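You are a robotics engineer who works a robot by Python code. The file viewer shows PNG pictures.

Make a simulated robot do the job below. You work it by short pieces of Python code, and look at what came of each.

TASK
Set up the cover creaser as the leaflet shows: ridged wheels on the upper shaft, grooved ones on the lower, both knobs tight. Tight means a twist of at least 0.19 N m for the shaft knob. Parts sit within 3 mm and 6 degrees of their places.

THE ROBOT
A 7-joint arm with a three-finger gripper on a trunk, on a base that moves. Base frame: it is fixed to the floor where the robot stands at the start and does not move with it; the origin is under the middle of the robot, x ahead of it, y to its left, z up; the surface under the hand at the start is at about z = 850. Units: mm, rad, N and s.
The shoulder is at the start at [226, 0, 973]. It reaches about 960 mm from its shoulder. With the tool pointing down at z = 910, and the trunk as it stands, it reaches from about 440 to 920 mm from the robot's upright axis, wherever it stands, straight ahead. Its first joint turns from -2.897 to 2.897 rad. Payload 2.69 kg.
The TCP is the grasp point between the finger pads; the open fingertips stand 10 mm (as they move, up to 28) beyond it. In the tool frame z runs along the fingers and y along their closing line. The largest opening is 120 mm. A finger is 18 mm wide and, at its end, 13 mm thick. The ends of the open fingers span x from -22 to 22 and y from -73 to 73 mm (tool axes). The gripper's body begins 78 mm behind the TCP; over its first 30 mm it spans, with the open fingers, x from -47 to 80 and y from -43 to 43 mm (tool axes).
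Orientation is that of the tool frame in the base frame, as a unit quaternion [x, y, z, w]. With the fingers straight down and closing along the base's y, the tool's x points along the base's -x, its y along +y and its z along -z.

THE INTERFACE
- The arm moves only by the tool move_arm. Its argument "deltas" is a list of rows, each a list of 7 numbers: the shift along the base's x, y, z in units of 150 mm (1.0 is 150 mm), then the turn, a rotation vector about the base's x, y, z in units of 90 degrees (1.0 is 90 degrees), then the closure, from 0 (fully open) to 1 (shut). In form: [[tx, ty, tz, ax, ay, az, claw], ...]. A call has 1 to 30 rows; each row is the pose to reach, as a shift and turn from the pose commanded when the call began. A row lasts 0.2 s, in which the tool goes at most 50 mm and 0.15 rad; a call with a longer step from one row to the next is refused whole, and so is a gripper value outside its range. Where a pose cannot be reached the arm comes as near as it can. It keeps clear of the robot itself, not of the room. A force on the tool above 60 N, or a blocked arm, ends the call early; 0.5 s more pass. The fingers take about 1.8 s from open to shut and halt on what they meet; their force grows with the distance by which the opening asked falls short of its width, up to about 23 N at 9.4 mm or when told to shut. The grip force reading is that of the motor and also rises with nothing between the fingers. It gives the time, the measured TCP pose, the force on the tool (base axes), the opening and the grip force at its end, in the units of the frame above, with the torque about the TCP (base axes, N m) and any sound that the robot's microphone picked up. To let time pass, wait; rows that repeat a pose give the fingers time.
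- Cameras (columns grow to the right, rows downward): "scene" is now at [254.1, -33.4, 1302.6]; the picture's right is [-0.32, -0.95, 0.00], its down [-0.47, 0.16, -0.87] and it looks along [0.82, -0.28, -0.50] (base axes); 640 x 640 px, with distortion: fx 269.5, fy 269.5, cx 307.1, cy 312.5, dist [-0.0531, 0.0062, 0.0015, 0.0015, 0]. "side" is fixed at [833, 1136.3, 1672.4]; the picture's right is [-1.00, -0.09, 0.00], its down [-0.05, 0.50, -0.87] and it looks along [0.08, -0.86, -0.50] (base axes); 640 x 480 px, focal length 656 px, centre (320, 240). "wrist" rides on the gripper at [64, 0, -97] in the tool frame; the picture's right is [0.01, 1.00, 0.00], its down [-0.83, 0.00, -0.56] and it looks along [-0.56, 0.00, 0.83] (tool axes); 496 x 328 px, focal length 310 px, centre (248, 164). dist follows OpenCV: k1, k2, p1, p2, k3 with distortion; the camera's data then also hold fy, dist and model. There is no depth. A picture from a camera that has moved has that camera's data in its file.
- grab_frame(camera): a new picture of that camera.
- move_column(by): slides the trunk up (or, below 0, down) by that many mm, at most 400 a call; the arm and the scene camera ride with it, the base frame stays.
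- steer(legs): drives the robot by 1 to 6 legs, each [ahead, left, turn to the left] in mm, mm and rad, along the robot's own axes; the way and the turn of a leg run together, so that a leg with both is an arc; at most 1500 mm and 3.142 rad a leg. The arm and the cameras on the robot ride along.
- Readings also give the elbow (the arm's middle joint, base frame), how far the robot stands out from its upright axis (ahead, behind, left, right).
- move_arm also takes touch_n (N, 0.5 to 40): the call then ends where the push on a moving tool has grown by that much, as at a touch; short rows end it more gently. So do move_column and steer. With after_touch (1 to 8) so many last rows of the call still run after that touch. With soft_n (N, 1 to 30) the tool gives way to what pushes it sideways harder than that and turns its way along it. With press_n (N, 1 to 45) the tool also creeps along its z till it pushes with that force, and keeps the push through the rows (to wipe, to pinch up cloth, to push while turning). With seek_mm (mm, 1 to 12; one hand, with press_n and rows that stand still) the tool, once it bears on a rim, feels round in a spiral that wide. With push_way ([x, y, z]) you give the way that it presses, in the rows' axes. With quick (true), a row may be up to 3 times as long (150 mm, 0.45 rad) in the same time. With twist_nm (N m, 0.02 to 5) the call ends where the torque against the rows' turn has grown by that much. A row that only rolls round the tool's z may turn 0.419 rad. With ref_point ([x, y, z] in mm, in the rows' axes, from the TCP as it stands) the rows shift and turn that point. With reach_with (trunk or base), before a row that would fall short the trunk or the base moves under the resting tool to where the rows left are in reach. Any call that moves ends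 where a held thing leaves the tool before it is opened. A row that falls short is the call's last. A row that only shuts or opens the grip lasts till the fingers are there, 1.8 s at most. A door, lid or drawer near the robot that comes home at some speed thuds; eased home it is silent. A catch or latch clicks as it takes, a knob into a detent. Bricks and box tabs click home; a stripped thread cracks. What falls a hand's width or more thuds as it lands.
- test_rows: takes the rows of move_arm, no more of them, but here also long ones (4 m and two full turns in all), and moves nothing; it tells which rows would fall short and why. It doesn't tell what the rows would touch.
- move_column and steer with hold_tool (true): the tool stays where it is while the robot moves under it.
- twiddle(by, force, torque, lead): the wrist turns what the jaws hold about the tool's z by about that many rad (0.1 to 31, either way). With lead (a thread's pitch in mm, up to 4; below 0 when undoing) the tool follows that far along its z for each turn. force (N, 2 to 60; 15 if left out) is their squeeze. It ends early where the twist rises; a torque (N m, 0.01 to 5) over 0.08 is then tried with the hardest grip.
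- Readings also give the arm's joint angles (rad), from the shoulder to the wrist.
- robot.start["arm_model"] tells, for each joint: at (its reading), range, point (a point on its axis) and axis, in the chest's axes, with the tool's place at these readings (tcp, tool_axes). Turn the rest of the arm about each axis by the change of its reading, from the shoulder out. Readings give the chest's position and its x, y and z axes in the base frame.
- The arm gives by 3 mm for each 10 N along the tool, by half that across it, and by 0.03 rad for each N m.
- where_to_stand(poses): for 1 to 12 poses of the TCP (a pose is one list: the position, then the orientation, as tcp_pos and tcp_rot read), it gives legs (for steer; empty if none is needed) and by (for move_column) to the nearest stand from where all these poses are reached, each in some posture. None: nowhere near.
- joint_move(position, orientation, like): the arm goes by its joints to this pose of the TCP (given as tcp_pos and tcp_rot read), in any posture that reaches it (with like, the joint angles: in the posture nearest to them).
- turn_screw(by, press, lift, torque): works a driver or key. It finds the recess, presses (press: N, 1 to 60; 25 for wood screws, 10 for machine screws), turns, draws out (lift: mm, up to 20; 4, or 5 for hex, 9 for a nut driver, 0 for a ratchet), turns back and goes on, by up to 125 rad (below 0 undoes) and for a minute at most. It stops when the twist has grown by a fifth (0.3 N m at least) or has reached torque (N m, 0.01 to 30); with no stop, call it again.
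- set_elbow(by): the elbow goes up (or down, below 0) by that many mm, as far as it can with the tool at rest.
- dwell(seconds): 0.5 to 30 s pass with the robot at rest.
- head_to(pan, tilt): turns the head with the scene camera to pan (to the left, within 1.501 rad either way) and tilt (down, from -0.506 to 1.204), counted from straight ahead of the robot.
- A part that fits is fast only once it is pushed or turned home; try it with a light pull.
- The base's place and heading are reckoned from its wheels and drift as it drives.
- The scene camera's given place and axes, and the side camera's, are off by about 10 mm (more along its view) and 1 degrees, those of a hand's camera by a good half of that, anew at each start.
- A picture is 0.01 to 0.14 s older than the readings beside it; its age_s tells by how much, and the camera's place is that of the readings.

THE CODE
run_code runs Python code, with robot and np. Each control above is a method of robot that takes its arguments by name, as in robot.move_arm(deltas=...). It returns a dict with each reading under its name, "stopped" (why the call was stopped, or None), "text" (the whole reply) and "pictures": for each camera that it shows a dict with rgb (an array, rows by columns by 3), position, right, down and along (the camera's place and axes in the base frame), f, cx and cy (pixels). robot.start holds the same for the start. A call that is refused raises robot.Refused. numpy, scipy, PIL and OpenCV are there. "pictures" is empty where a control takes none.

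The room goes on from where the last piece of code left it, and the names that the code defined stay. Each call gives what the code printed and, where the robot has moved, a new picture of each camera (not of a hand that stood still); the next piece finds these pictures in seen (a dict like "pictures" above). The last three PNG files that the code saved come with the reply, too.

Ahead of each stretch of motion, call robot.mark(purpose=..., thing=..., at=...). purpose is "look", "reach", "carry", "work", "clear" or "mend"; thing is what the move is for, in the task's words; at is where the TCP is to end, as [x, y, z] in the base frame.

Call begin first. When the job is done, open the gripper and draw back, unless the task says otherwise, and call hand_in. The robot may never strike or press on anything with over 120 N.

Request:
begin()

```text
The code runs in /workdir/runs/start0.
time: 0.0
tcp_pos: [570.9, -54.0, 1000.6]
tcp_rot: [0.0, 1.0, 0.0, 0.0]
ft_force: [0.2, 0.1, -0.5]
ft_torque: [-0.01, 0.0, 0.02]
width: 120.1
finger_force: 0.0
joint angles: [-0.93, 1.848, 0.979, 2.039, 1.025, 1.934, 1.843]
elbow: [452.7, 255.5, 1089.3]
trunk travel left (down, up): [-550.0, 63.0]
robot x, y, heading: [3.5, -0.2, 0.003]
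stands out: [619.0, 306.0, 324.0, 306.0]
chest position: [125.2, -0.8, 972.1]
chest axes: [[1.0, 0.0, 0.0], [0.0, 1.0, 0.0], [0.0, 0.0, 1.0]]
head pan, tilt: [-0.328, 0.518]
at 0 s; pictures: scene, wrist, side
```

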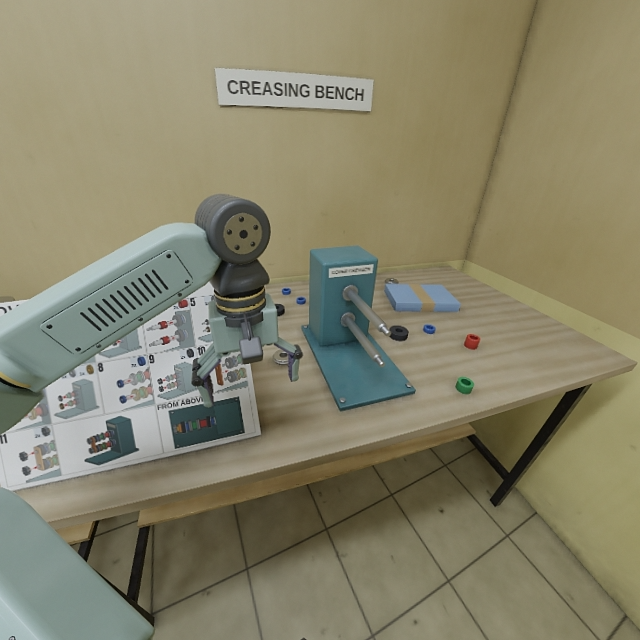

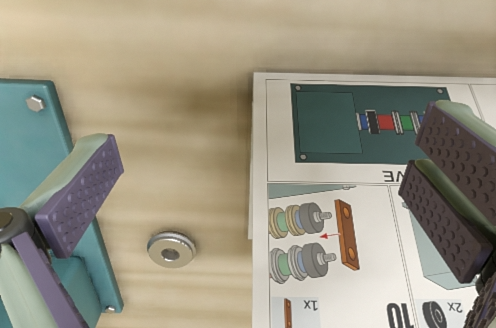

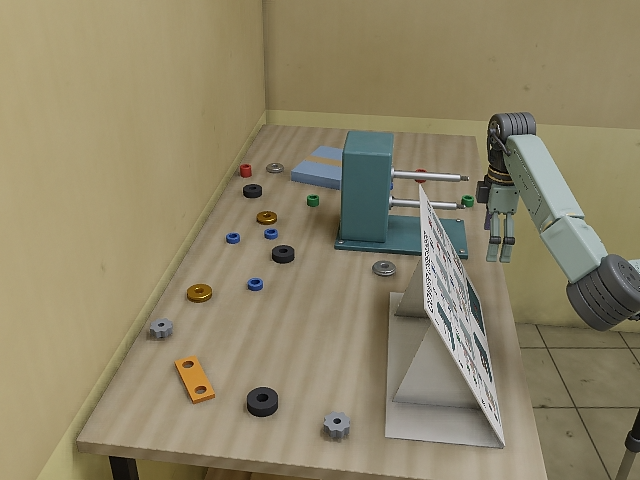

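```python
from PIL import Image
import cv2, json
print(robot.start.keys())
for k,p in robot.start['pictures'].items():
    print(k,{a:(b if a!='rgb' else b.shape) for a,b in p.items()})
print(robot.start['arm_model'])
def save(p,name,box=None,s=3):
    im=p['rgb'] if isinstance(p,dict) else p
    im=Image.fromarray(np.asarray(im).astype(np.uint8))
    if box: im=im.crop(box)
    im=im.resize((int(im.width*s),int(im.height*s)),Image.LANCZOS); im.save(name)
P0=robot.start['pictures']
save(P0['scene'],'a.png',(0,280,280,500),5)
save(P0['side'],'b.png',(100,100,540,480),3)
save(P0['wrist'],'c.png',None,3)
```

```text
dict_keys(['stopped', 'text', 'time', 'tcp_pos', 'tcp_rot', 'ft_force', 'ft_torque', 'width', 'finger_force', 'joint angles', 'elbow', 'trunk travel left (down, up)', 'robot x, y, heading', 'stands out', 'chest position', 'chest axes', 'head pan, tilt', 'pictures', 'arm_model'])
scene {'position': array([ 254.1,  -33.4, 1302.6]), 'right': array([-0.3224, -0.9466,  0.    ]), 'down': array([-0.4696,  0.16  , -0.8682]), 'along': array([ 0.8219, -0.28  , -0.4961]), 'f': 269.5, 'cx': 307.1, 'cy': 312.5, 'fy': 269.5, 'dist': array([-0.0531,  0.0062,  0.0015,  0.0015,  0.    ]), 'model': 'radial', 'age_s': 0.047, 'rgb': (640, 640, 3)}
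wrist {'position': array([ 508.5,  -54.6, 1096.3]), 'right': array([-4.1e-03,  1.0e+00, -8.0e-04]), 'down': array([0.8311, 0.0039, 0.5562]), 'along': array([ 0.5562,  0.0016, -0.8311]), 'f': 309.8, 'cx': 248.0, 'cy': 164.0, 'age_s': 0.017, 'rgb': (328, 496, 3)}
side {'position': array([ 833. , 1136.3, 1672.4]), 'right': array([-0.9955, -0.0947,  0.    ]), 'down': array([-0.0472,  0.4958, -0.8671]), 'along': array([ 0.0822, -0.8632, -0.4981]), 'f': 656.0, 'cx': 320.0, 'cy': 240.0, 'age_s': 0.027, 'rgb': (480, 640, 3)}
{'at': [-0.92956, 1.84795, 0.97965, 2.03907, 1.02381, 1.93313, 1.84377], 'range': [[-2.86234, 2.86234], [-1.15192, 2.16421], [-2.56563, 2.56563], [0.03491, 2.56563], [-2.86234, 2.86234], [-2.00713, 2.00713], [-3.00197, 3.00197]], 'point': [[100.0, 0.0, 100.0], [100.0, 0.0, 0.0], [162.1, 83.2, 29.6], [327.4, 255.7, 117.4], [383.7, 166.4, 175.5], [445.6, -54.0, 262.3], [445.6, -54.0, 192.3]], 'axis': [[0.0, 0.0, -1.0], [0.8014, -0.5981, 0.0], [0.5753, 0.7708, 0.2737], [0.5825, -0.1512, -0.7986], [0.2527, -0.9001, 0.3548], [0.9628, 0.2702, -0.0002], [-0.0001, -0.0004, -1.0]], 'slides': [False, False, False, False, False, False, False], 'tcp': [445.6, -54.1, 26.9], 'tool_axes': [[-1.0, -0.0006, 0.0001], [-0.0006, 1.0, -0.0004], [-0.0001, -0.0004, -1.0]]}
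at 0 s; pictures: a.png, b.png, c.png
```

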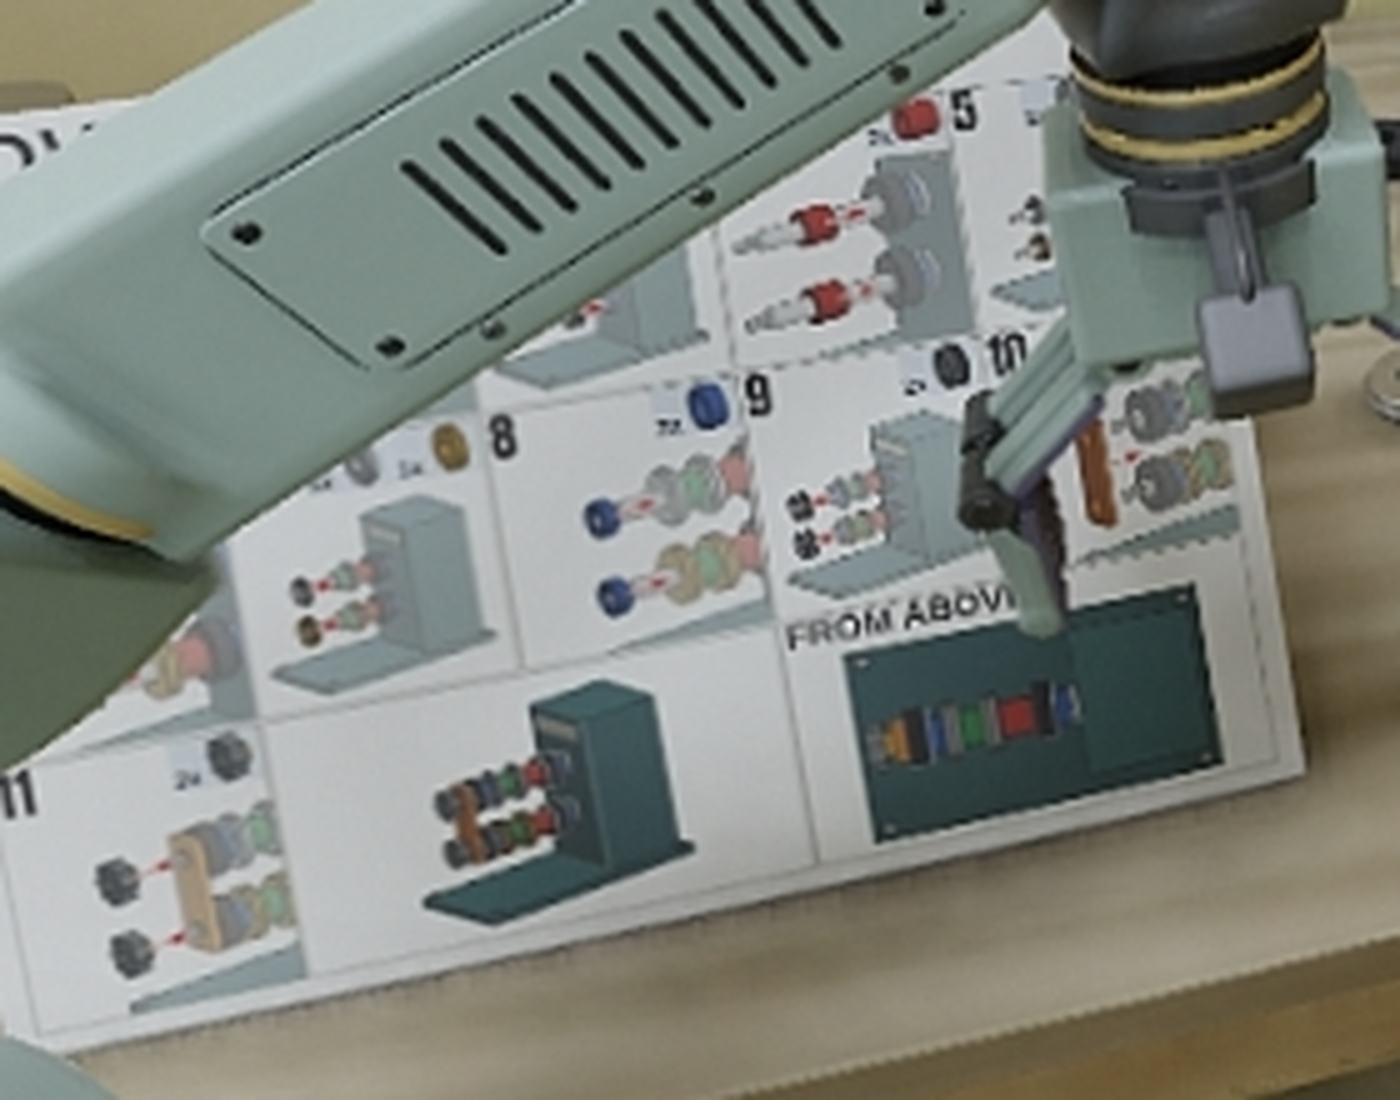

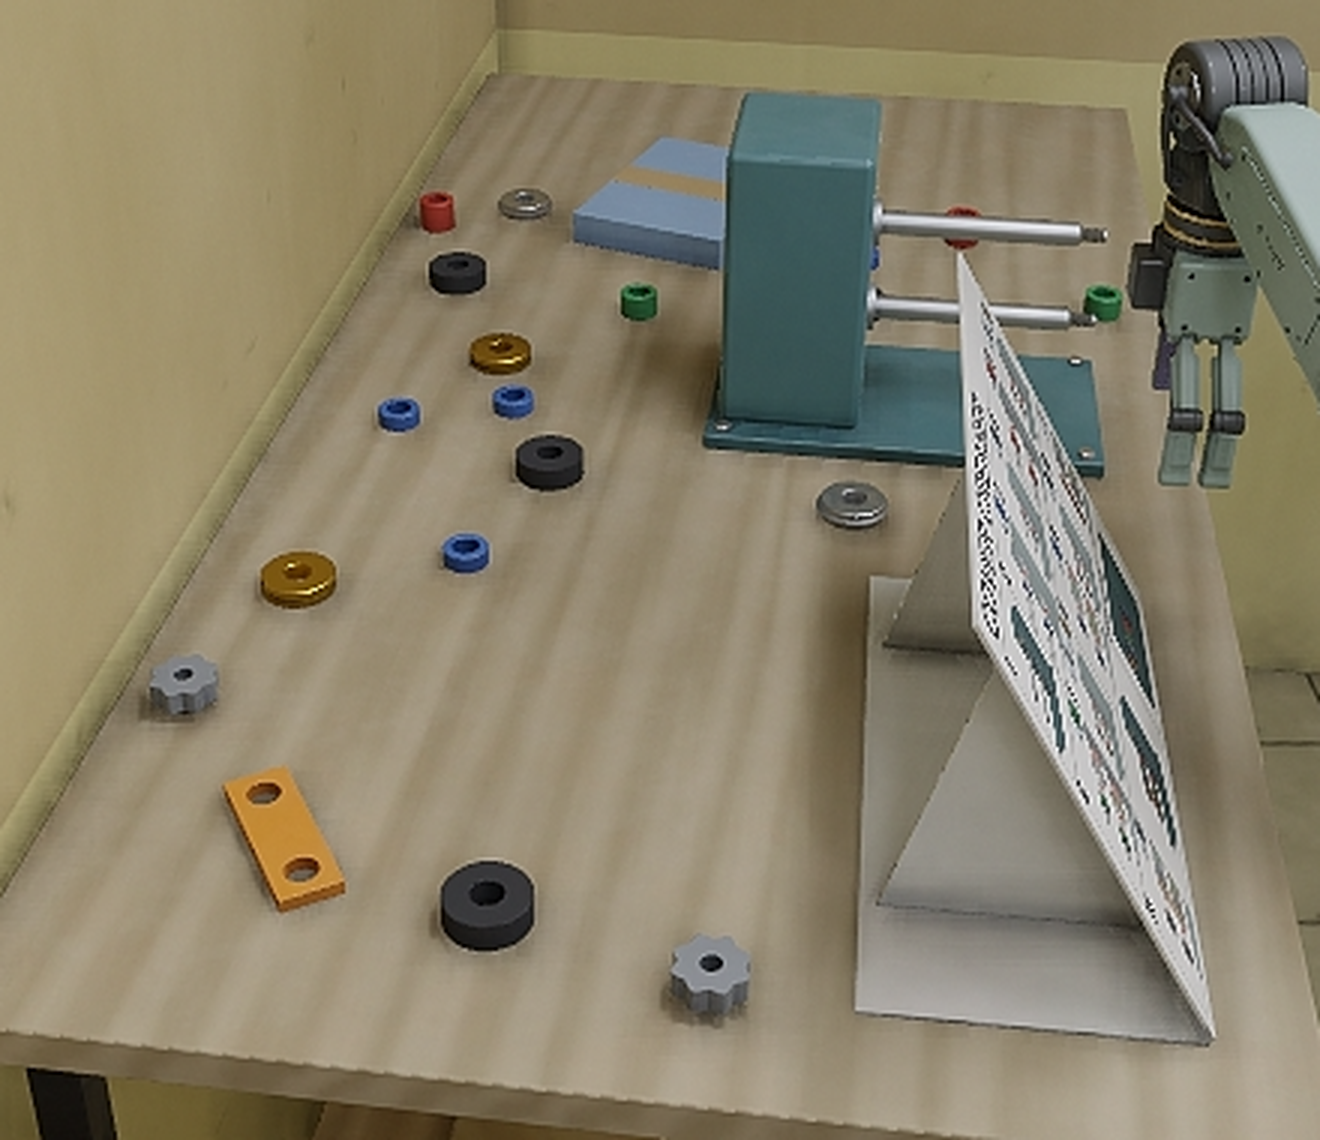

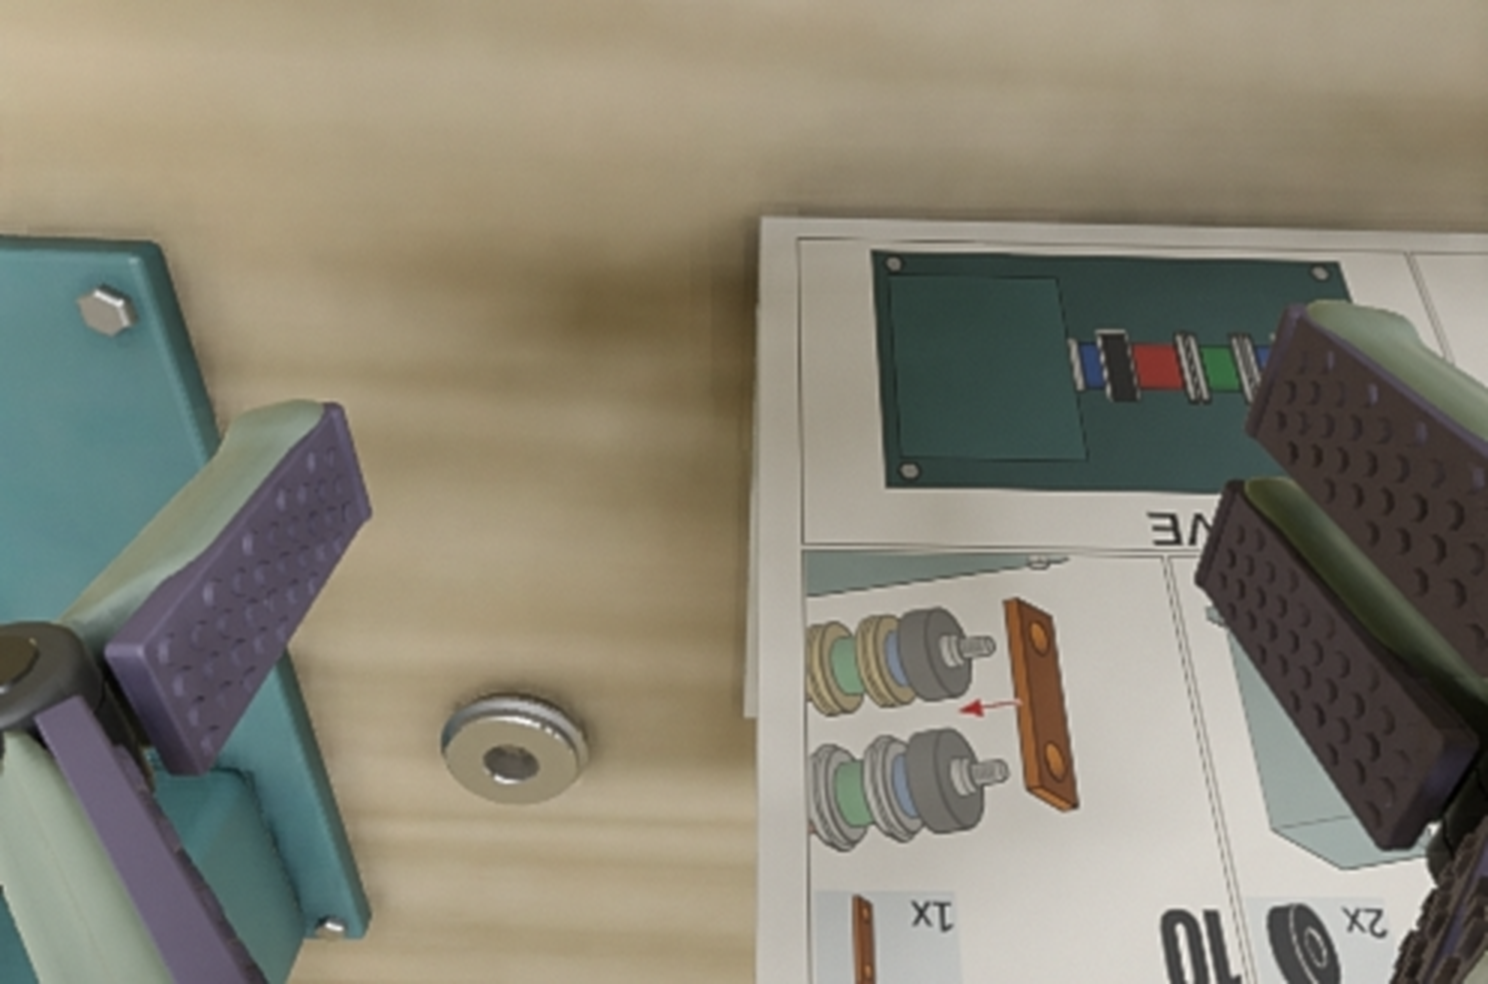

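```python
from scipy.spatial.transform import Rotation as Rot
from scipy.optimize import least_squares
np.set_printoptions(precision=1,suppress=True,linewidth=160)
def camR(p): 
    R=np.array([p['right'],p['down'],p['along']],float).T
    U,_,Vt=np.linalg.svd(R); return U@Vt
def Kmat(p): return np.array([[p['f'],0,p['cx']],[0,p.get('fy',p['f']),p['cy']],[0,0,1.]])
def ray(p,uv):
    d=p.get('dist',None)
    n=cv2.undistortPoints(np.array([[uv]],float),Kmat(p),None if d is None else np.array(d,float))[0,0]
    v=camR(p)@np.array([n[0],n[1],1.]); return v/np.linalg.norm(v)
def proj(p,X):
    X=np.atleast_2d(np.array(X,float)); c=(X-p['position'])@camR(p)
    d=p.get('dist',None)
    uv,_=cv2.projectPoints(c,np.zeros(3),np.zeros(3),Kmat(p),None if d is None else np.array(d,float))
    return uv[:,0].squeeze()
def onz(p,uv,z):
    v=ray(p,uv); return p['position']+v*(z-p['position'][2])/v[2]
def tri(obs):
    A=np.zeros((3,3));b=np.zeros(3)
    for p,uv in obs:
        v=ray(p,uv);M=np.eye(3)-np.outer(v,v);A+=M;b+=M@p['position']
    X=np.linalg.solve(A,b)
    return X,[np.linalg.norm(np.cross(X-p['position'],ray(p,uv))) for p,uv in obs]
S=P0['side'];C=P0['scene'];W=P0['wrist']
for n,uv in dict(red=(245.5,167),steel=(275,166),black=(252.5,188),green=(313,197.5),brass=(267,215.5),blue=(233,235.5),blue2=(271,231.5),black2=(283,251),blue3=(255,282),brass2=(199.5,290.5),knob=(161,325),plate=(194.5,378),black3=(262.5,397.5),knob2=(337,421),steel2=(384.5,265.5),green2=(467.5,198),red2=(420.5,172)).items():
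    print(n,onz(S,uv,864))
for n,uv in dict(black=(398.5,330),blue=(429,327),red=(472,338),green=(465,382),steel=(282,358),b=(286,290),b2=(301,298.5),st=(391,281)).items():
    print('sc',n,onz(C,uv,864))
print('table',[onz(C,uv,850) for uv in [(636,364),(446,265),(30,519),(300,466)]],[onz(S,uv,850) for uv in [(77,442),(265,124),(475,136),(547,478)]])
print('tips',tri([(C,(388,332)),(S,(469,178.5))]),tri([(C,(381,363)),(S,(465,207))]))
save(C,'a.png',(260,230,500,420),6)
save(S,'b.png',(320,120,500,290),7)
```

```text
red [1236.5 -690.8  864. ]
steel [1147.6 -706.9  864. ]
black [1187.6 -544.7  864. ]
green [1008.3 -499.8  864. ]
brass [1118.3 -381.   864. ]
blue [1185.4 -266.6  864. ]
blue2 [1093.9 -296.   864. ]
black2 [1049.9 -203.5  864. ]
blue3 [1092.6  -64.2  864. ]
brass2 [1207.1  -19.6  864. ]
knob [1253.2  108.6  864. ]
plate [1145.1  256.3  864. ]
black3 [1013.9  294.   864. ]
knob2 [880.5 337.2 864. ]
steel2 [ 806.3 -160.8  864. ]
green2 [ 579.7 -537.4  864. ]
red2 [ 703.4 -703.8  864. ]
sc black [ 795.  -503.3  864. ]
sc blue [ 778.6 -601.4  864. ]
sc red [ 690.4 -679.9  864. ]
sc green [ 561.  -519.8  864. ]
sc steel [ 781.2 -145.7  864. ]
sc b [1172.1 -260.3  864. ]
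sc b2 [1084.3 -292.9  864. ]
sc st [1118.4 -695.7  864. ]
table [array([  459.4, -1034.5,   850. ]), array([ 1234.8, -1101.4,   850. ]), array([549.2, 306.7, 850. ]), array([ 507.7, -106.7,  850. ])] [array([1302.1,  410.3,  850. ]), array([ 1248. , -1113.1,   850. ]), array([  501. , -1062.7,   850. ]), array([550.2, 411.6, 850. ])]
tips (array([ 613.1, -321.6, 1016.1]), [np.float64(3.654568710793421), np.float64(3.6545687107934857)]) (array([ 613.8, -318.6,  940.4]), [np.float64(4.627320207925925), np.float64(4.62732020792597)])
at 0 s; pictures: a.png, b.png
```

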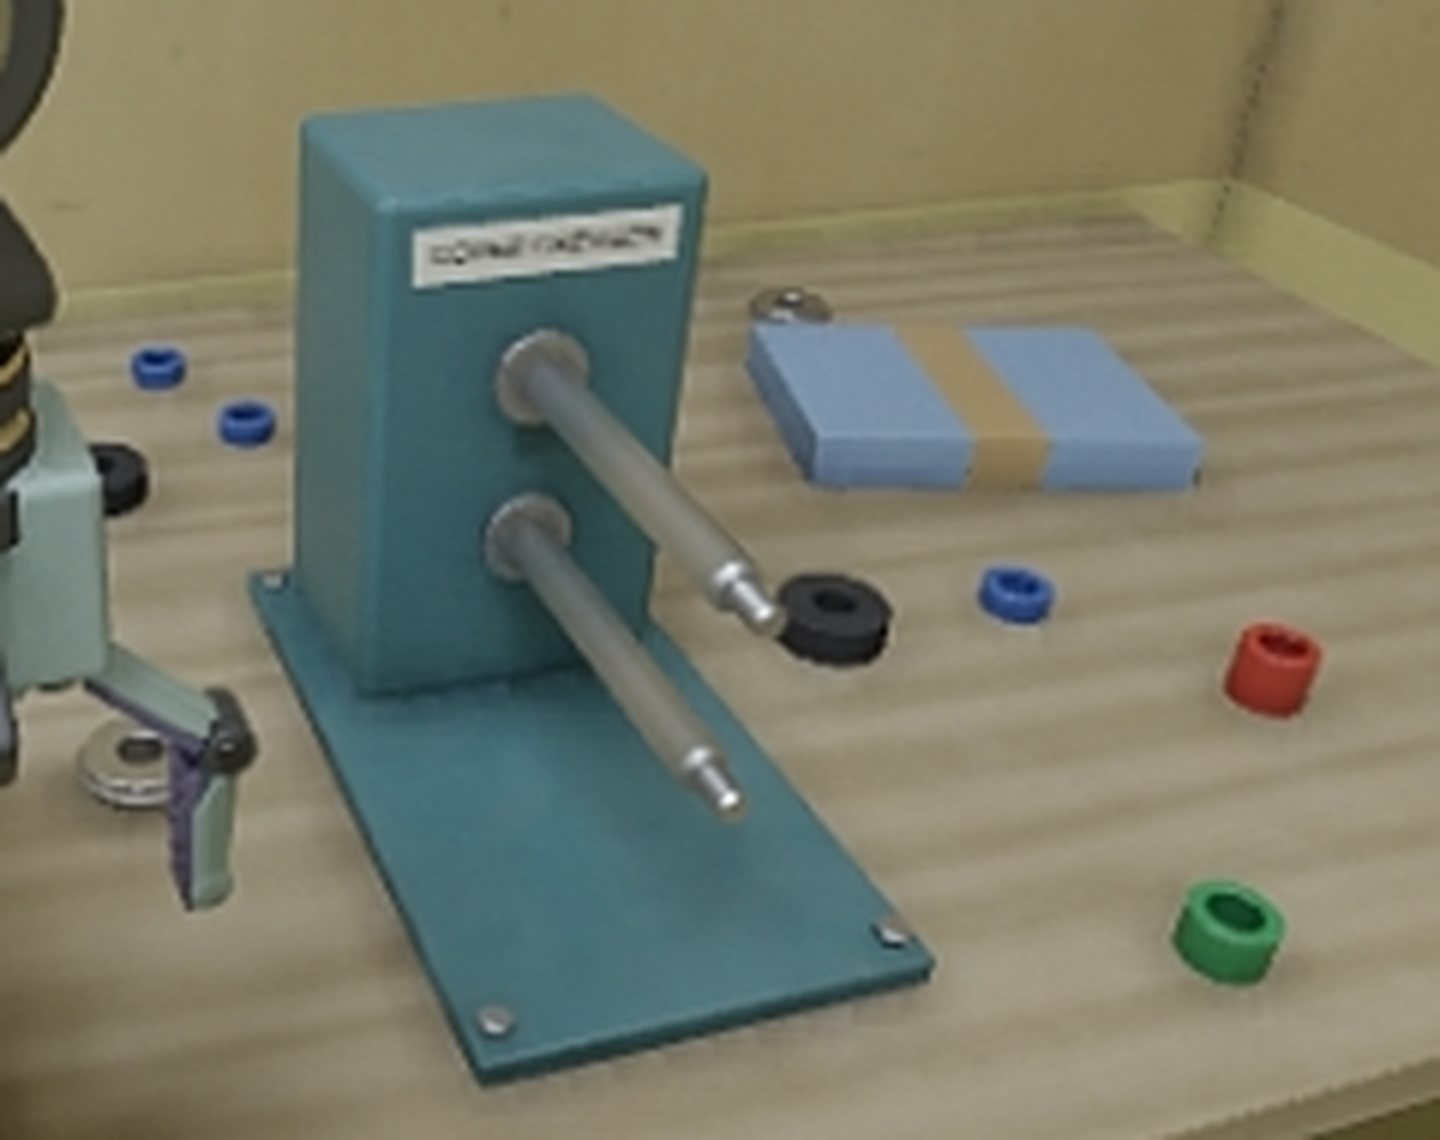

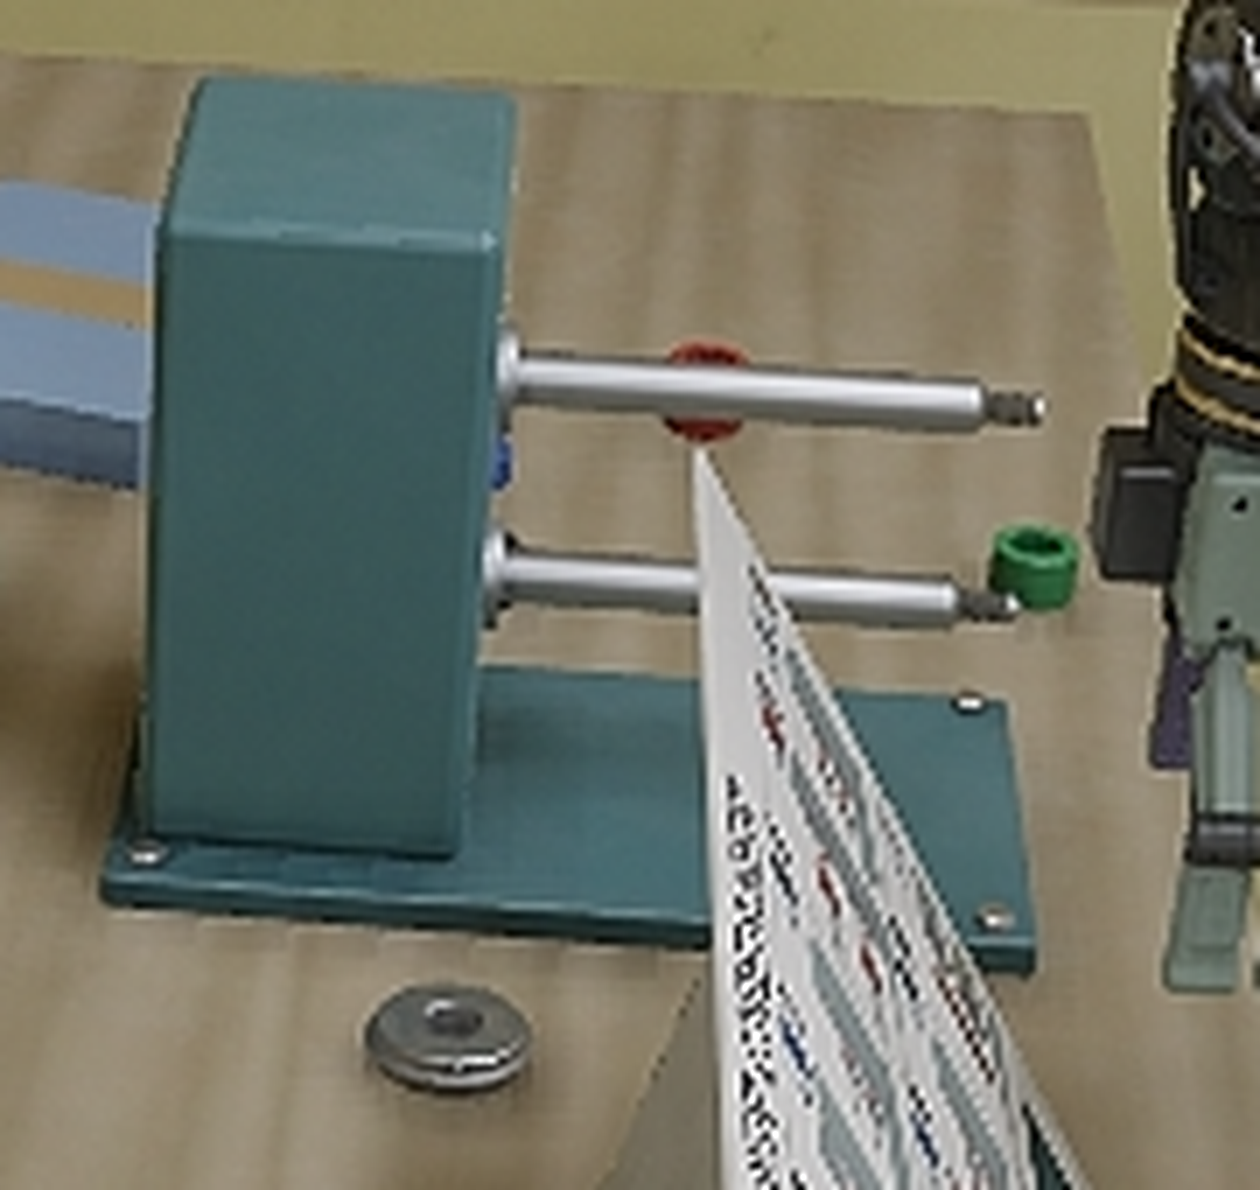

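```python
AM=robot.start['arm_model']
q0=np.array(AM['at']);QR=np.array(AM['range']);JP=np.array(AM['point'],float);JA=np.array(AM['axis'],float);JA/=np.linalg.norm(JA,axis=1)[:,None]
T0p=np.array(AM['tcp'],float);T0R=Rot.from_matrix(np.array(AM['tool_axes']).T).as_matrix()
def rv(v): return cv2.Rodrigues(np.array(v,float))[0]
def fk(q,full=False):
    R=np.eye(3);t=np.zeros(3);pts=[];axs=[]
    for i in range(7):
        pts.append(R@JP[i]+t);axs.append(R@JA[i])
        Ri=rv(JA[i]*(q[i]-q0[i]));ti=JP[i]-Ri@JP[i]
        t=R@ti+t;R=R@Ri
    if full: return R@T0p+t,R@T0R,np.array(pts),np.array(axs)
    return R@T0p+t,R@T0R
p,R,pts,axs=fk(np.zeros(7),True);print(p);print(R.round(2));print(pts);np.set_printoptions(precision=3);print(axs)
def toolR(z,x):
    z=np.array(z,float);z/=np.linalg.norm(z);x=np.array(x,float);x=x-z*(x@z);x/=np.linalg.norm(x);return np.array([x,np.cross(z,x),z]).T
def quat(R): return Rot.from_matrix(R).as_quat().tolist()
Rd=toolR([0,0,-1],[-1,0,0])
for n,pp in dict(red=(1225,-685,885),knob=(1245,108,885),blue=(780,-603,880),brass2=(1197,-15,880)).items():
    print(n,robot.where_to_stand(poses=[list(pp)+quat(Rd)]))
for xx in ([0,0,1],[0,0,-1],[0,1,0]):
    Ri=toolR([1,0,0],xx)
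    print(xx,robot.where_to_stand(poses=[[570,-320,1016]+quat(Ri),[680,-320,940]+quat(Ri),[780,-603,880]+quat(Rd)]))
save(C,'a.png',(0,380,640,640),2.5)
save(S,'b.png',(440,90,640,350),5)
save(C,'c.png',(170,180,330,420),5)
```

```text
[ 100.2   -0.1 -955.5]
[[-1. -0.  0.]
 [-0.  1.  0.]
 [-0.  0. -1.]]
[[ 100.     0.   100. ]
 [ 100.     0.     0. ]
 [ 100.1   -0.  -108. ]
 [ 135.3   -0.1 -360. ]
 [ 100.    -0.  -475.3]
 [ 100.1   -0.  -720.1]
 [ 100.2   -0.  -790.1]]
[[ 0.  0. -1.]
 [ 0. -1.  0.]
 [ 0. -0. -1.]
 [ 0. -1.  0.]
 [ 0.  0. -1.]
 [ 0. -1. -0.]
 [ 0.  0. -1.]]
red {'stopped': None, 'text': 'legs: [[375.0, -525.0, 0.0]]\nby: 0.0', 'legs': [[375.0, -525.0, 0.0]], 'by': 0.0, 'pictures': {}}
knob {'stopped': None, 'text': 'legs: [[375.0, 75.0, 0.0]]\nby: 0.0', 'legs': [[375.0, 75.0, 0.0]], 'by': 0.0, 'pictures': {}}
blue {'stopped': None, 'text': 'legs: [[225.0, -150.0, 0.0]]\nby: 0.0', 'legs': [[225.0, -150.0, 0.0]], 'by': 0.0, 'pictures': {}}
brass2 {'stopped': None, 'text': 'legs: [[375.0, 0.0, 0.0]]\nby: 0.0', 'legs': [[375.0, 0.0, 0.0]], 'by': 0.0, 'pictures': {}}
[0, 0, 1] {'stopped': None, 'text': 'legs: [[0.0, -600.0, 0.0]]\nby: 0.0', 'legs': [[0.0, -600.0, 0.0]], 'by': 0.0, 'pictures': {}}
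[0, 0, -1] {'stopped': None, 'text': 'legs: [[375.0, -75.0, 0.0]]\nby: -100.0', 'legs': [[375.0, -75.0, 0.0]], 'by': -100.0, 'pictures': {}}
[0, 1, 0] {'stopped': None, 'text': 'legs: [[0.0, -600.0, 0.0]]\nby: 0.0', 'legs': [[0.0, -600.0, 0.0]], 'by': 0.0, 'pictures': {}}
at 0 s; pictures: scene, wrist, side, a.png, b.png, c.png
```

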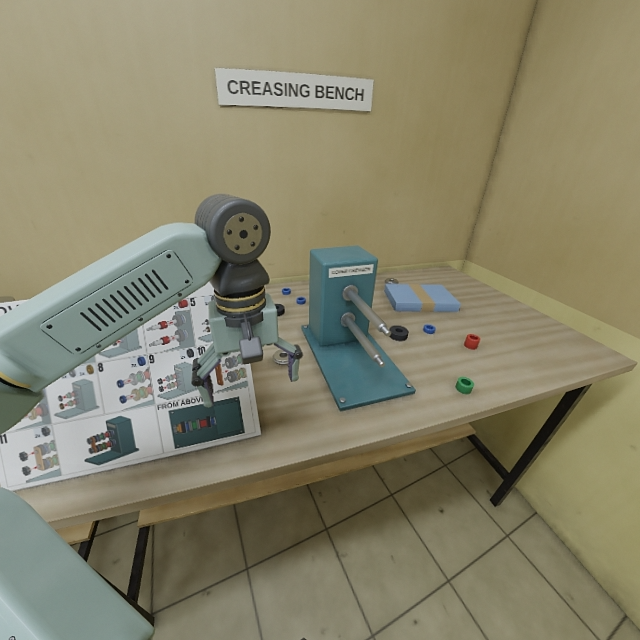

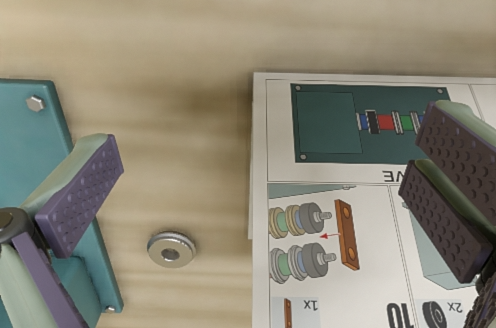

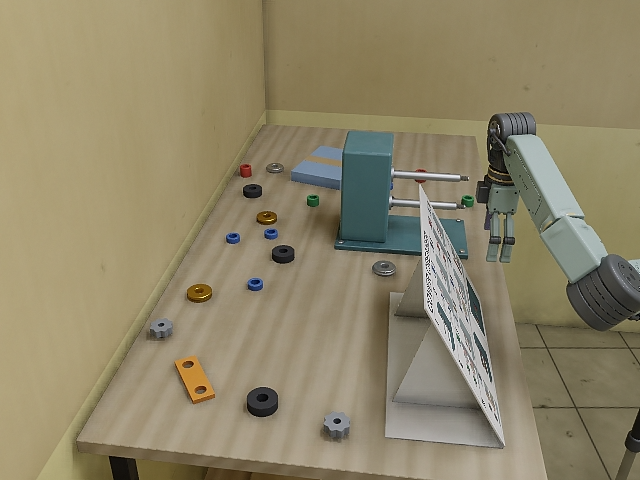

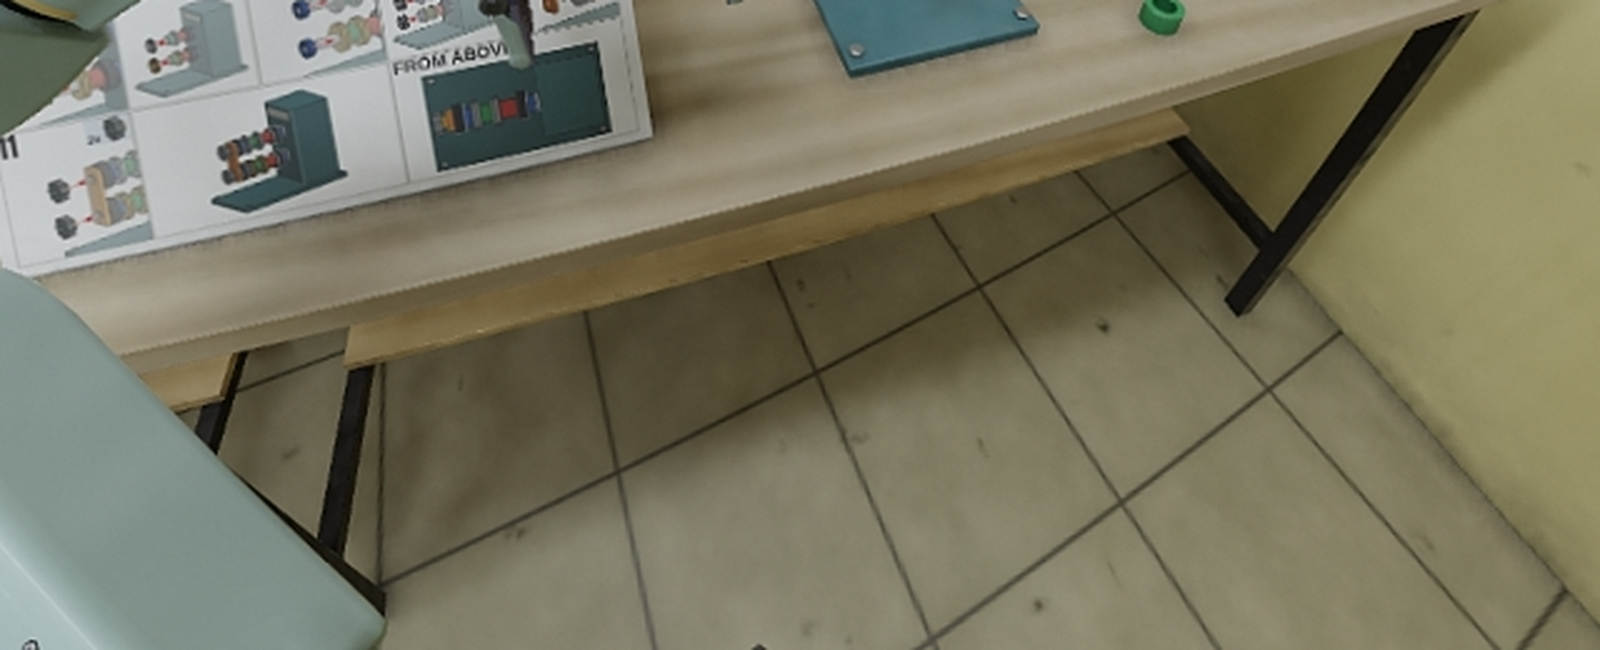

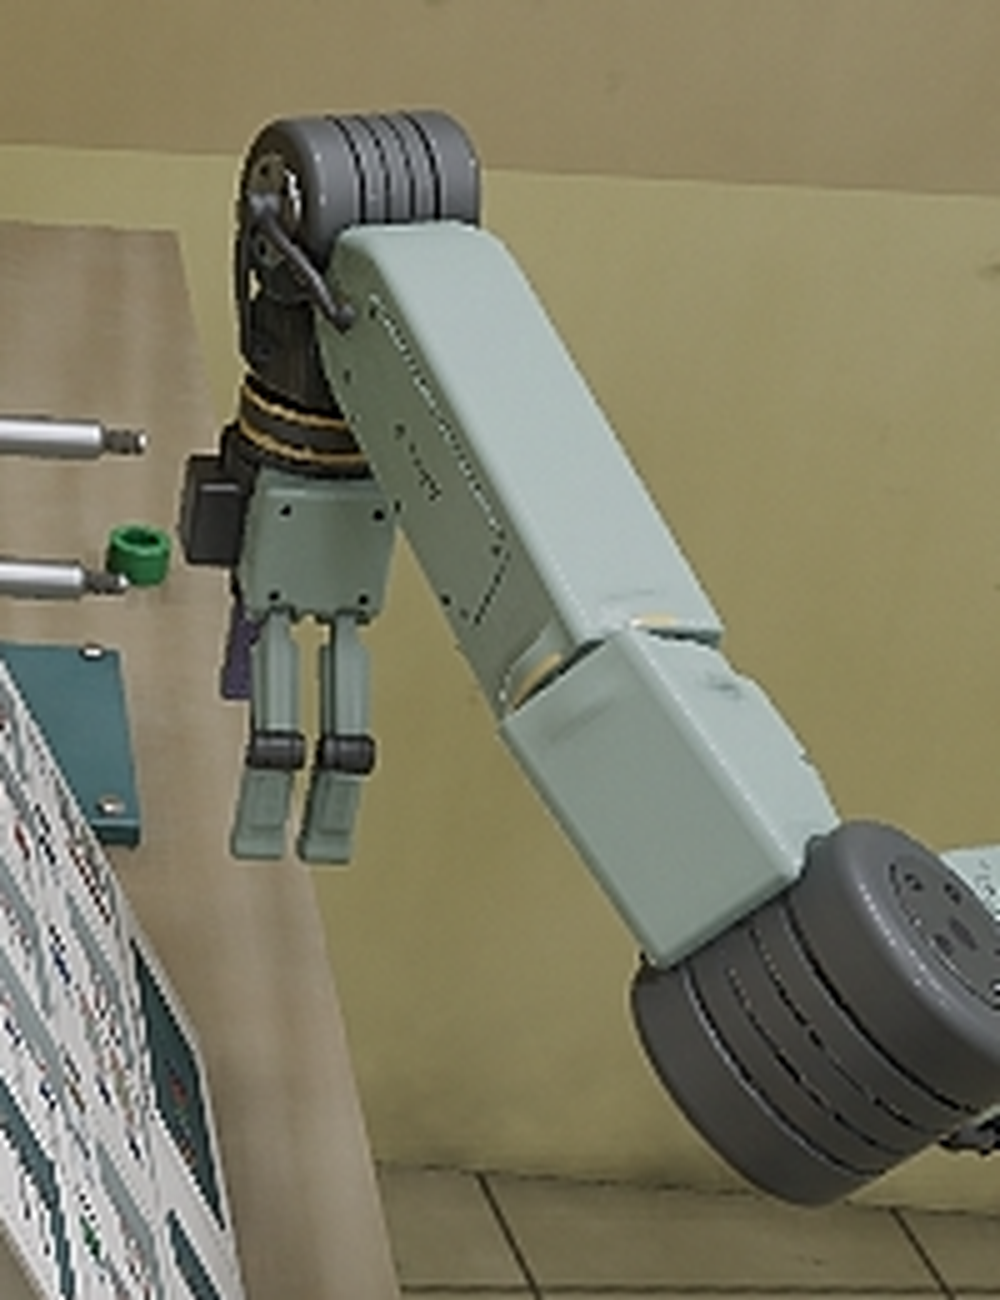

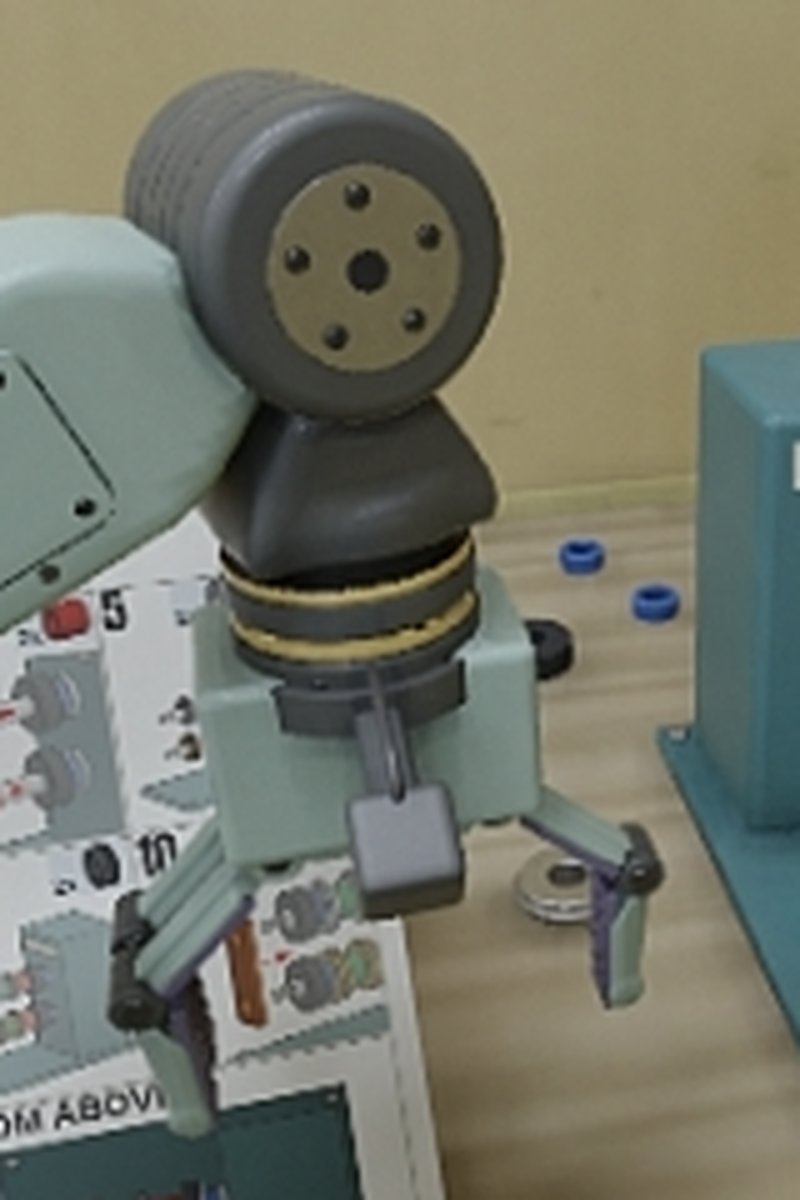

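```python
np.set_printoptions(precision=1)
print('foot',onz(C,(496,505),0))
f=onz(C,(496,505),0)
def onx(p,uv,x):
    v=ray(p,uv); return p['position']+v*(x-p['position'][0])/v[0]
def ony(p,uv,y):
    v=ray(p,uv); return p['position']+v*(y-p['position'][1])/v[1]
print('bar joint',ony(C,(507,477),f[1]),'top',ony(C,(576,388),f[1]))
b=ony(C,(507,477),f[1])
print('bar end',onz(C,(469,436),b[2]))
for uv in [(475,432),(138,526),(145,527),(133,595),(90,541),(84,556),(153,620),(100,572)]: print(uv,onz(C,uv,b[2]+15))
print('leaflet',tri([(C,(261,434)),(S,(478,291))]),onz(S,(504,446),850),onz(C,(261,434),850))
print('leaf top', ony(S,(420,184),-45), ony(S,(424,309),400))
print('housing',tri([(C,(324,264)),(S,(391,154))]),tri([(C,(378,259)),(S,(393.5,133.5))]),tri([(C,(310,250)),(S,(343,153))]))
print('base',tri([(C,(340.5,407.5)),(S,(468,253.5))]),tri([(C,(415.5,390)),(S,(463.5,220.5))]),tri([(C,(301.5,325.5)),(S,(334.5,244.5))]))
print('collars',tri([(C,(350,293)),(S,(393.5,172.5))]),tri([(C,(347.5,319.5)),(S,(391.5,202))]))
```

```text
foot [  520.9 -1005.6     0. ]
bar joint [  546.6 -1005.6   182.8] top [  528.6 -1005.6   707.3]
bar end [  752.8 -1009.5   182.8]
(475, 432) [  752.7 -1040.8   197.8]
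(138, 526) [837.6 402.6 197.8]
(145, 527) [827.  377.9 197.8]
(133, 595) [641.8 388.1 197.8]
(90, 541) [835.2 556.8 197.8]
(84, 556) [793.3 563.5 197.8]
(153, 620) [566.9 323.8 197.8]
(100, 572) [731.5 499.9 197.8]
leaflet (array([595.3, -61.1, 862.6]), [np.float64(12.58735442395039), np.float64(12.587354423950723)]) [606.8 352.6 850. ] [591.  -55.2 850. ]
leaf top [ 748.8  -45.  1127.9] [ 761.1  400.  1147.2]
housing (array([ 803.4, -262.7, 1095.7]), [np.float64(3.500704190215155), np.float64(3.500704190214826)]) (array([ 797.7, -402. , 1093.8]), [np.float64(2.468031390830726), np.float64(2.4680313908304745)]) (array([ 913.4, -266.4, 1094.8]), [np.float64(1.148233086564725), np.float64(1.1482330865648789)])
base (array([ 603.3, -228.4,  858.9]), [np.float64(8.834146403568846), np.float64(8.834146403568813)]) (array([ 597.3, -415.3,  849.8]), [np.float64(7.281772433798686), np.float64(7.281772433798744)]) (array([ 927.1, -245.9,  858.7]), [np.float64(5.048611103322553), np.float64(5.0486111033224415)])
collars (array([ 792.7, -330.9, 1018.1]), [np.float64(5.363829307831123), np.float64(5.36382930783092)]) (array([ 793.1, -330.2,  940. ]), [np.float64(4.284770451460856), np.float64(4.284770451461015)])
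at 0 s; pictures: none, as the robot has not moved
```

```python
import time, pickle
from scipy.spatial.transform import Slerp
ST=dict(robot.start); LOG=[]
def upd(r):
    global ST
    for k,v in r.items():
        if k!='pictures': ST[k]=v
    LOG.append({k:v for k,v in r.items() if k!='pictures'})
    return r
def pose(): return np.array(ST['tcp_pos'],float),Rot.from_quat(ST['tcp_rot']).as_matrix()
def Rz(a): return rv([0,0,a])
def chest(): return np.array(ST['chest position'],float),Rz(ST['robot x, y, heading'][2])
def brief(r):
    np.set_printoptions(precision=2)
    print('stop:',r.get('stopped'),'| t',r.get('time'),'tcp',r.get('tcp_pos'),'F',r.get('ft_force'),'T',r.get('ft_torque'),'w',r.get('width'),'ff',r.get('finger_force'))
    print('   q',r.get('joint angles'),'elbow',r.get('elbow'),'base',r.get('robot x, y, heading'),'chest z',r.get('chest position',[0,0,0])[2])
    known=('time','tcp_pos','tcp_rot','ft_force','ft_torque','width','finger_force','joint angles','elbow','trunk travel','robot x','stands out','chest ','head pan')
    ex=[l for l in r['text'].split('\n') if not l.startswith(known)]
    if ex: print('   ',ex)
def rvec(R): return Rot.from_matrix(R).as_rotvec()
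def path(wps,start=None,v=42,w=0.125,blend=0.35,ease=2.0):
    """wps: list of (pos,R,opening mm). smooth rows as poses"""
    p0,R0=start[:2] if start else pose()
    o0=start[2] if start else OPEN
    P=[np.array(p0,float)]+[np.array(a[0],float) for a in wps];Rs=[R0]+[a[1] for a in wps];O=[o0]+[a[2] for a in wps]
    d=[max(np.linalg.norm(P[i+1]-P[i])/v,np.linalg.norm(rvec(Rs[i+1]@Rs[i].T))/w,abs(O[i+1]-O[i])/13.,1e-3) for i in range(len(wps))]
    s=np.r_[0,np.cumsum(d)];L=s[-1]
    def lin(t):
        i=min(max(np.searchsorted(s,t,side='right')-1,0),len(d)-1);u=(t-s[i])/d[i]
        return P[i]+u*(P[i+1]-P[i]),rv(u*rvec(Rs[i+1]@Rs[i].T))@Rs[i],O[i]+u*(O[i+1]-O[i])
    def at(t):
        for i in range(1,len(d)):
            b=min(blend*d[i-1],blend*d[i],2.0)
            if abs(t-s[i])<b:
                u=(t-s[i]+b)/(2*b);a=lin(s[i]-b+u*b);c=lin(s[i]+u*b)
                return a[0]+u*(c[0]-a[0]),rv(u*rvec(c[1]@a[1].T))@a[1],a[2]+u*(c[2]-a[2])
        return lin(t)
    e=min(ease,L);n=max(1,int(np.ceil(L+e)));T=L+e
    def prof(t):
        if e<1e-6: return t
        if t<e: return t*t/(2*e)
        if t>T-e: return L-(T-t)**2/(2*e)
        return t-e/2
    return [at(prof(T*(k+1)/n)) for k in range(n)]
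OPEN=120.
def rows_of(ps,ref=None):
    p0,R0=ref if ref is not None else pose()
    return [list(map(float,np.r_[(p-p0)/150,rvec(R@R0.T)/(np.pi/2),np.clip(1-o/120,0,1)])) for p,R,o in ps]
def run(ps,**kw):
    global OPEN
    for i in range(0,len(ps),30):
        r=upd(robot.move_arm(deltas=rows_of(ps[i:i+30]),**kw));OPEN=max(0,ps[min(i+29,len(ps)-1)][2])
        if r.get('stopped'): break
    brief(r);return r
def ik(q,p,R,it=40):
    q=np.array(q,float)
    for _ in range(it):
        pp,RR,pts,ax=fk(q,True);e=np.r_[(p-pp)/300,rvec(R@RR.T)]
        if np.abs(e).max()<2e-4: break
        J=np.r_[np.cross(ax,pp-pts).T/300,ax.T];act=np.ones(7)
        for _ in range(3):
            Ja=J*act;dq=Ja.T@np.linalg.solve(Ja@Ja.T+1e-4*np.eye(6),e)
            bad=((q+dq>QR[:,1])&(q>=QR[:,1]-1e-6))|((q+dq<QR[:,0])&(q<=QR[:,0]+1e-6))
            if not bad.any(): break
            act[bad]=0
        q=np.clip(q+dq*min(1,0.3/np.abs(dq).max()),QR[:,0],QR[:,1])
    pp,RR=fk(q);return q,np.linalg.norm(p-pp)+300*np.linalg.norm(rvec(R@RR.T))
def simq(ps,q=None,ch=None):
    q=np.array(ST['joint angles']) if q is None else q;cp,cR=ch or chest();out=[]
    for p,R,o in ps:
        q,e=ik(q,cR.T@(p-cp),cR.T@R);out.append((q,e,cp+cR@fk(q,True)[2][3]))
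    return out
def tiltR(az,th):
    h=np.array([np.cos(az),np.sin(az),0]);return toolR(h*np.sin(th)+[0,0,-np.cos(th)],-h)
ps=path([([490,-230,1030],tiltR(0,np.radians(12)),100),([500,-470,1040],tiltR(0,np.radians(30)),70)])
np.set_printoptions(precision=2)
for (p,R,o),(q,e,el) in zip(ps,simq(ps)): print(p,q,round(e,1),el)
print(robot.test_rows(deltas=rows_of(ps))['text'])
```

```text
[ 566.96  -62.57 1002.03] [-0.91  1.86  0.97  2.05  1.02  1.92  1.82] 0.0 [ 454.64  251.05 1094.4 ]
[ 555.15  -88.27 1006.32] [-0.87  1.9   0.96  2.07  1.    1.89  1.75] 0.0 [ 461.62  237.29 1107.89]
[ 538.66 -124.14 1012.32] [-0.8   1.96  0.96  2.1   0.99  1.84  1.65] 0.0 [ 470.7   214.3  1128.51]
[ 522.13 -160.1  1018.32] [-0.73  2.03  0.96  2.1   0.98  1.79  1.57] 0.0 [ 477.85  186.96 1150.72]
[ 507.17 -196.4  1023.95] [-0.64  2.11  0.97  2.09  0.98  1.75  1.49] 0.0 [ 482.16  155.52 1173.36]
[ 497.39 -233.83 1028.35] [-0.52  2.16  1.01  2.06  1.    1.73  1.41] 0.1 [ 489.11  118.72 1188.92]
[ 492.91 -272.44 1031.48] [-0.36  2.16  1.06  2.01  1.08  1.77  1.33] 0.0 [ 506.3    74.19 1187.23]
[ 493.42 -312.14 1033.42] [-0.21  2.16  1.12  1.94  1.16  1.8   1.28] 0.0 [ 515.36   29.55 1186.06]
[ 495.09 -352.1  1035.09] [-0.06  2.16  1.19  1.86  1.24  1.83  1.26] 0.0 [ 517.97  -14.03 1184.17]
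[ 496.75 -392.06 1036.75] [0.08 2.16 1.27 1.76 1.33 1.86 1.25] 0.0 [ 514.52  -55.83 1182.11]
[ 498.41 -431.92 1038.41] [0.21 2.16 1.35 1.66 1.41 1.87 1.26] 0.0 [ 505.67  -95.6  1179.87]
[ 499.6  -460.48 1039.6 ] [0.31 2.16 1.41 1.58 1.46 1.88 1.28] 0.0 [ 496.2  -122.92 1178.12]
[ 500. -470. 1040.] [0.34 2.16 1.43 1.55 1.48 1.88 1.29] 0.0 [ 492.5  -131.87 1177.45]
every row is in reach
at 0 s; pictures: scene, wrist, side
```

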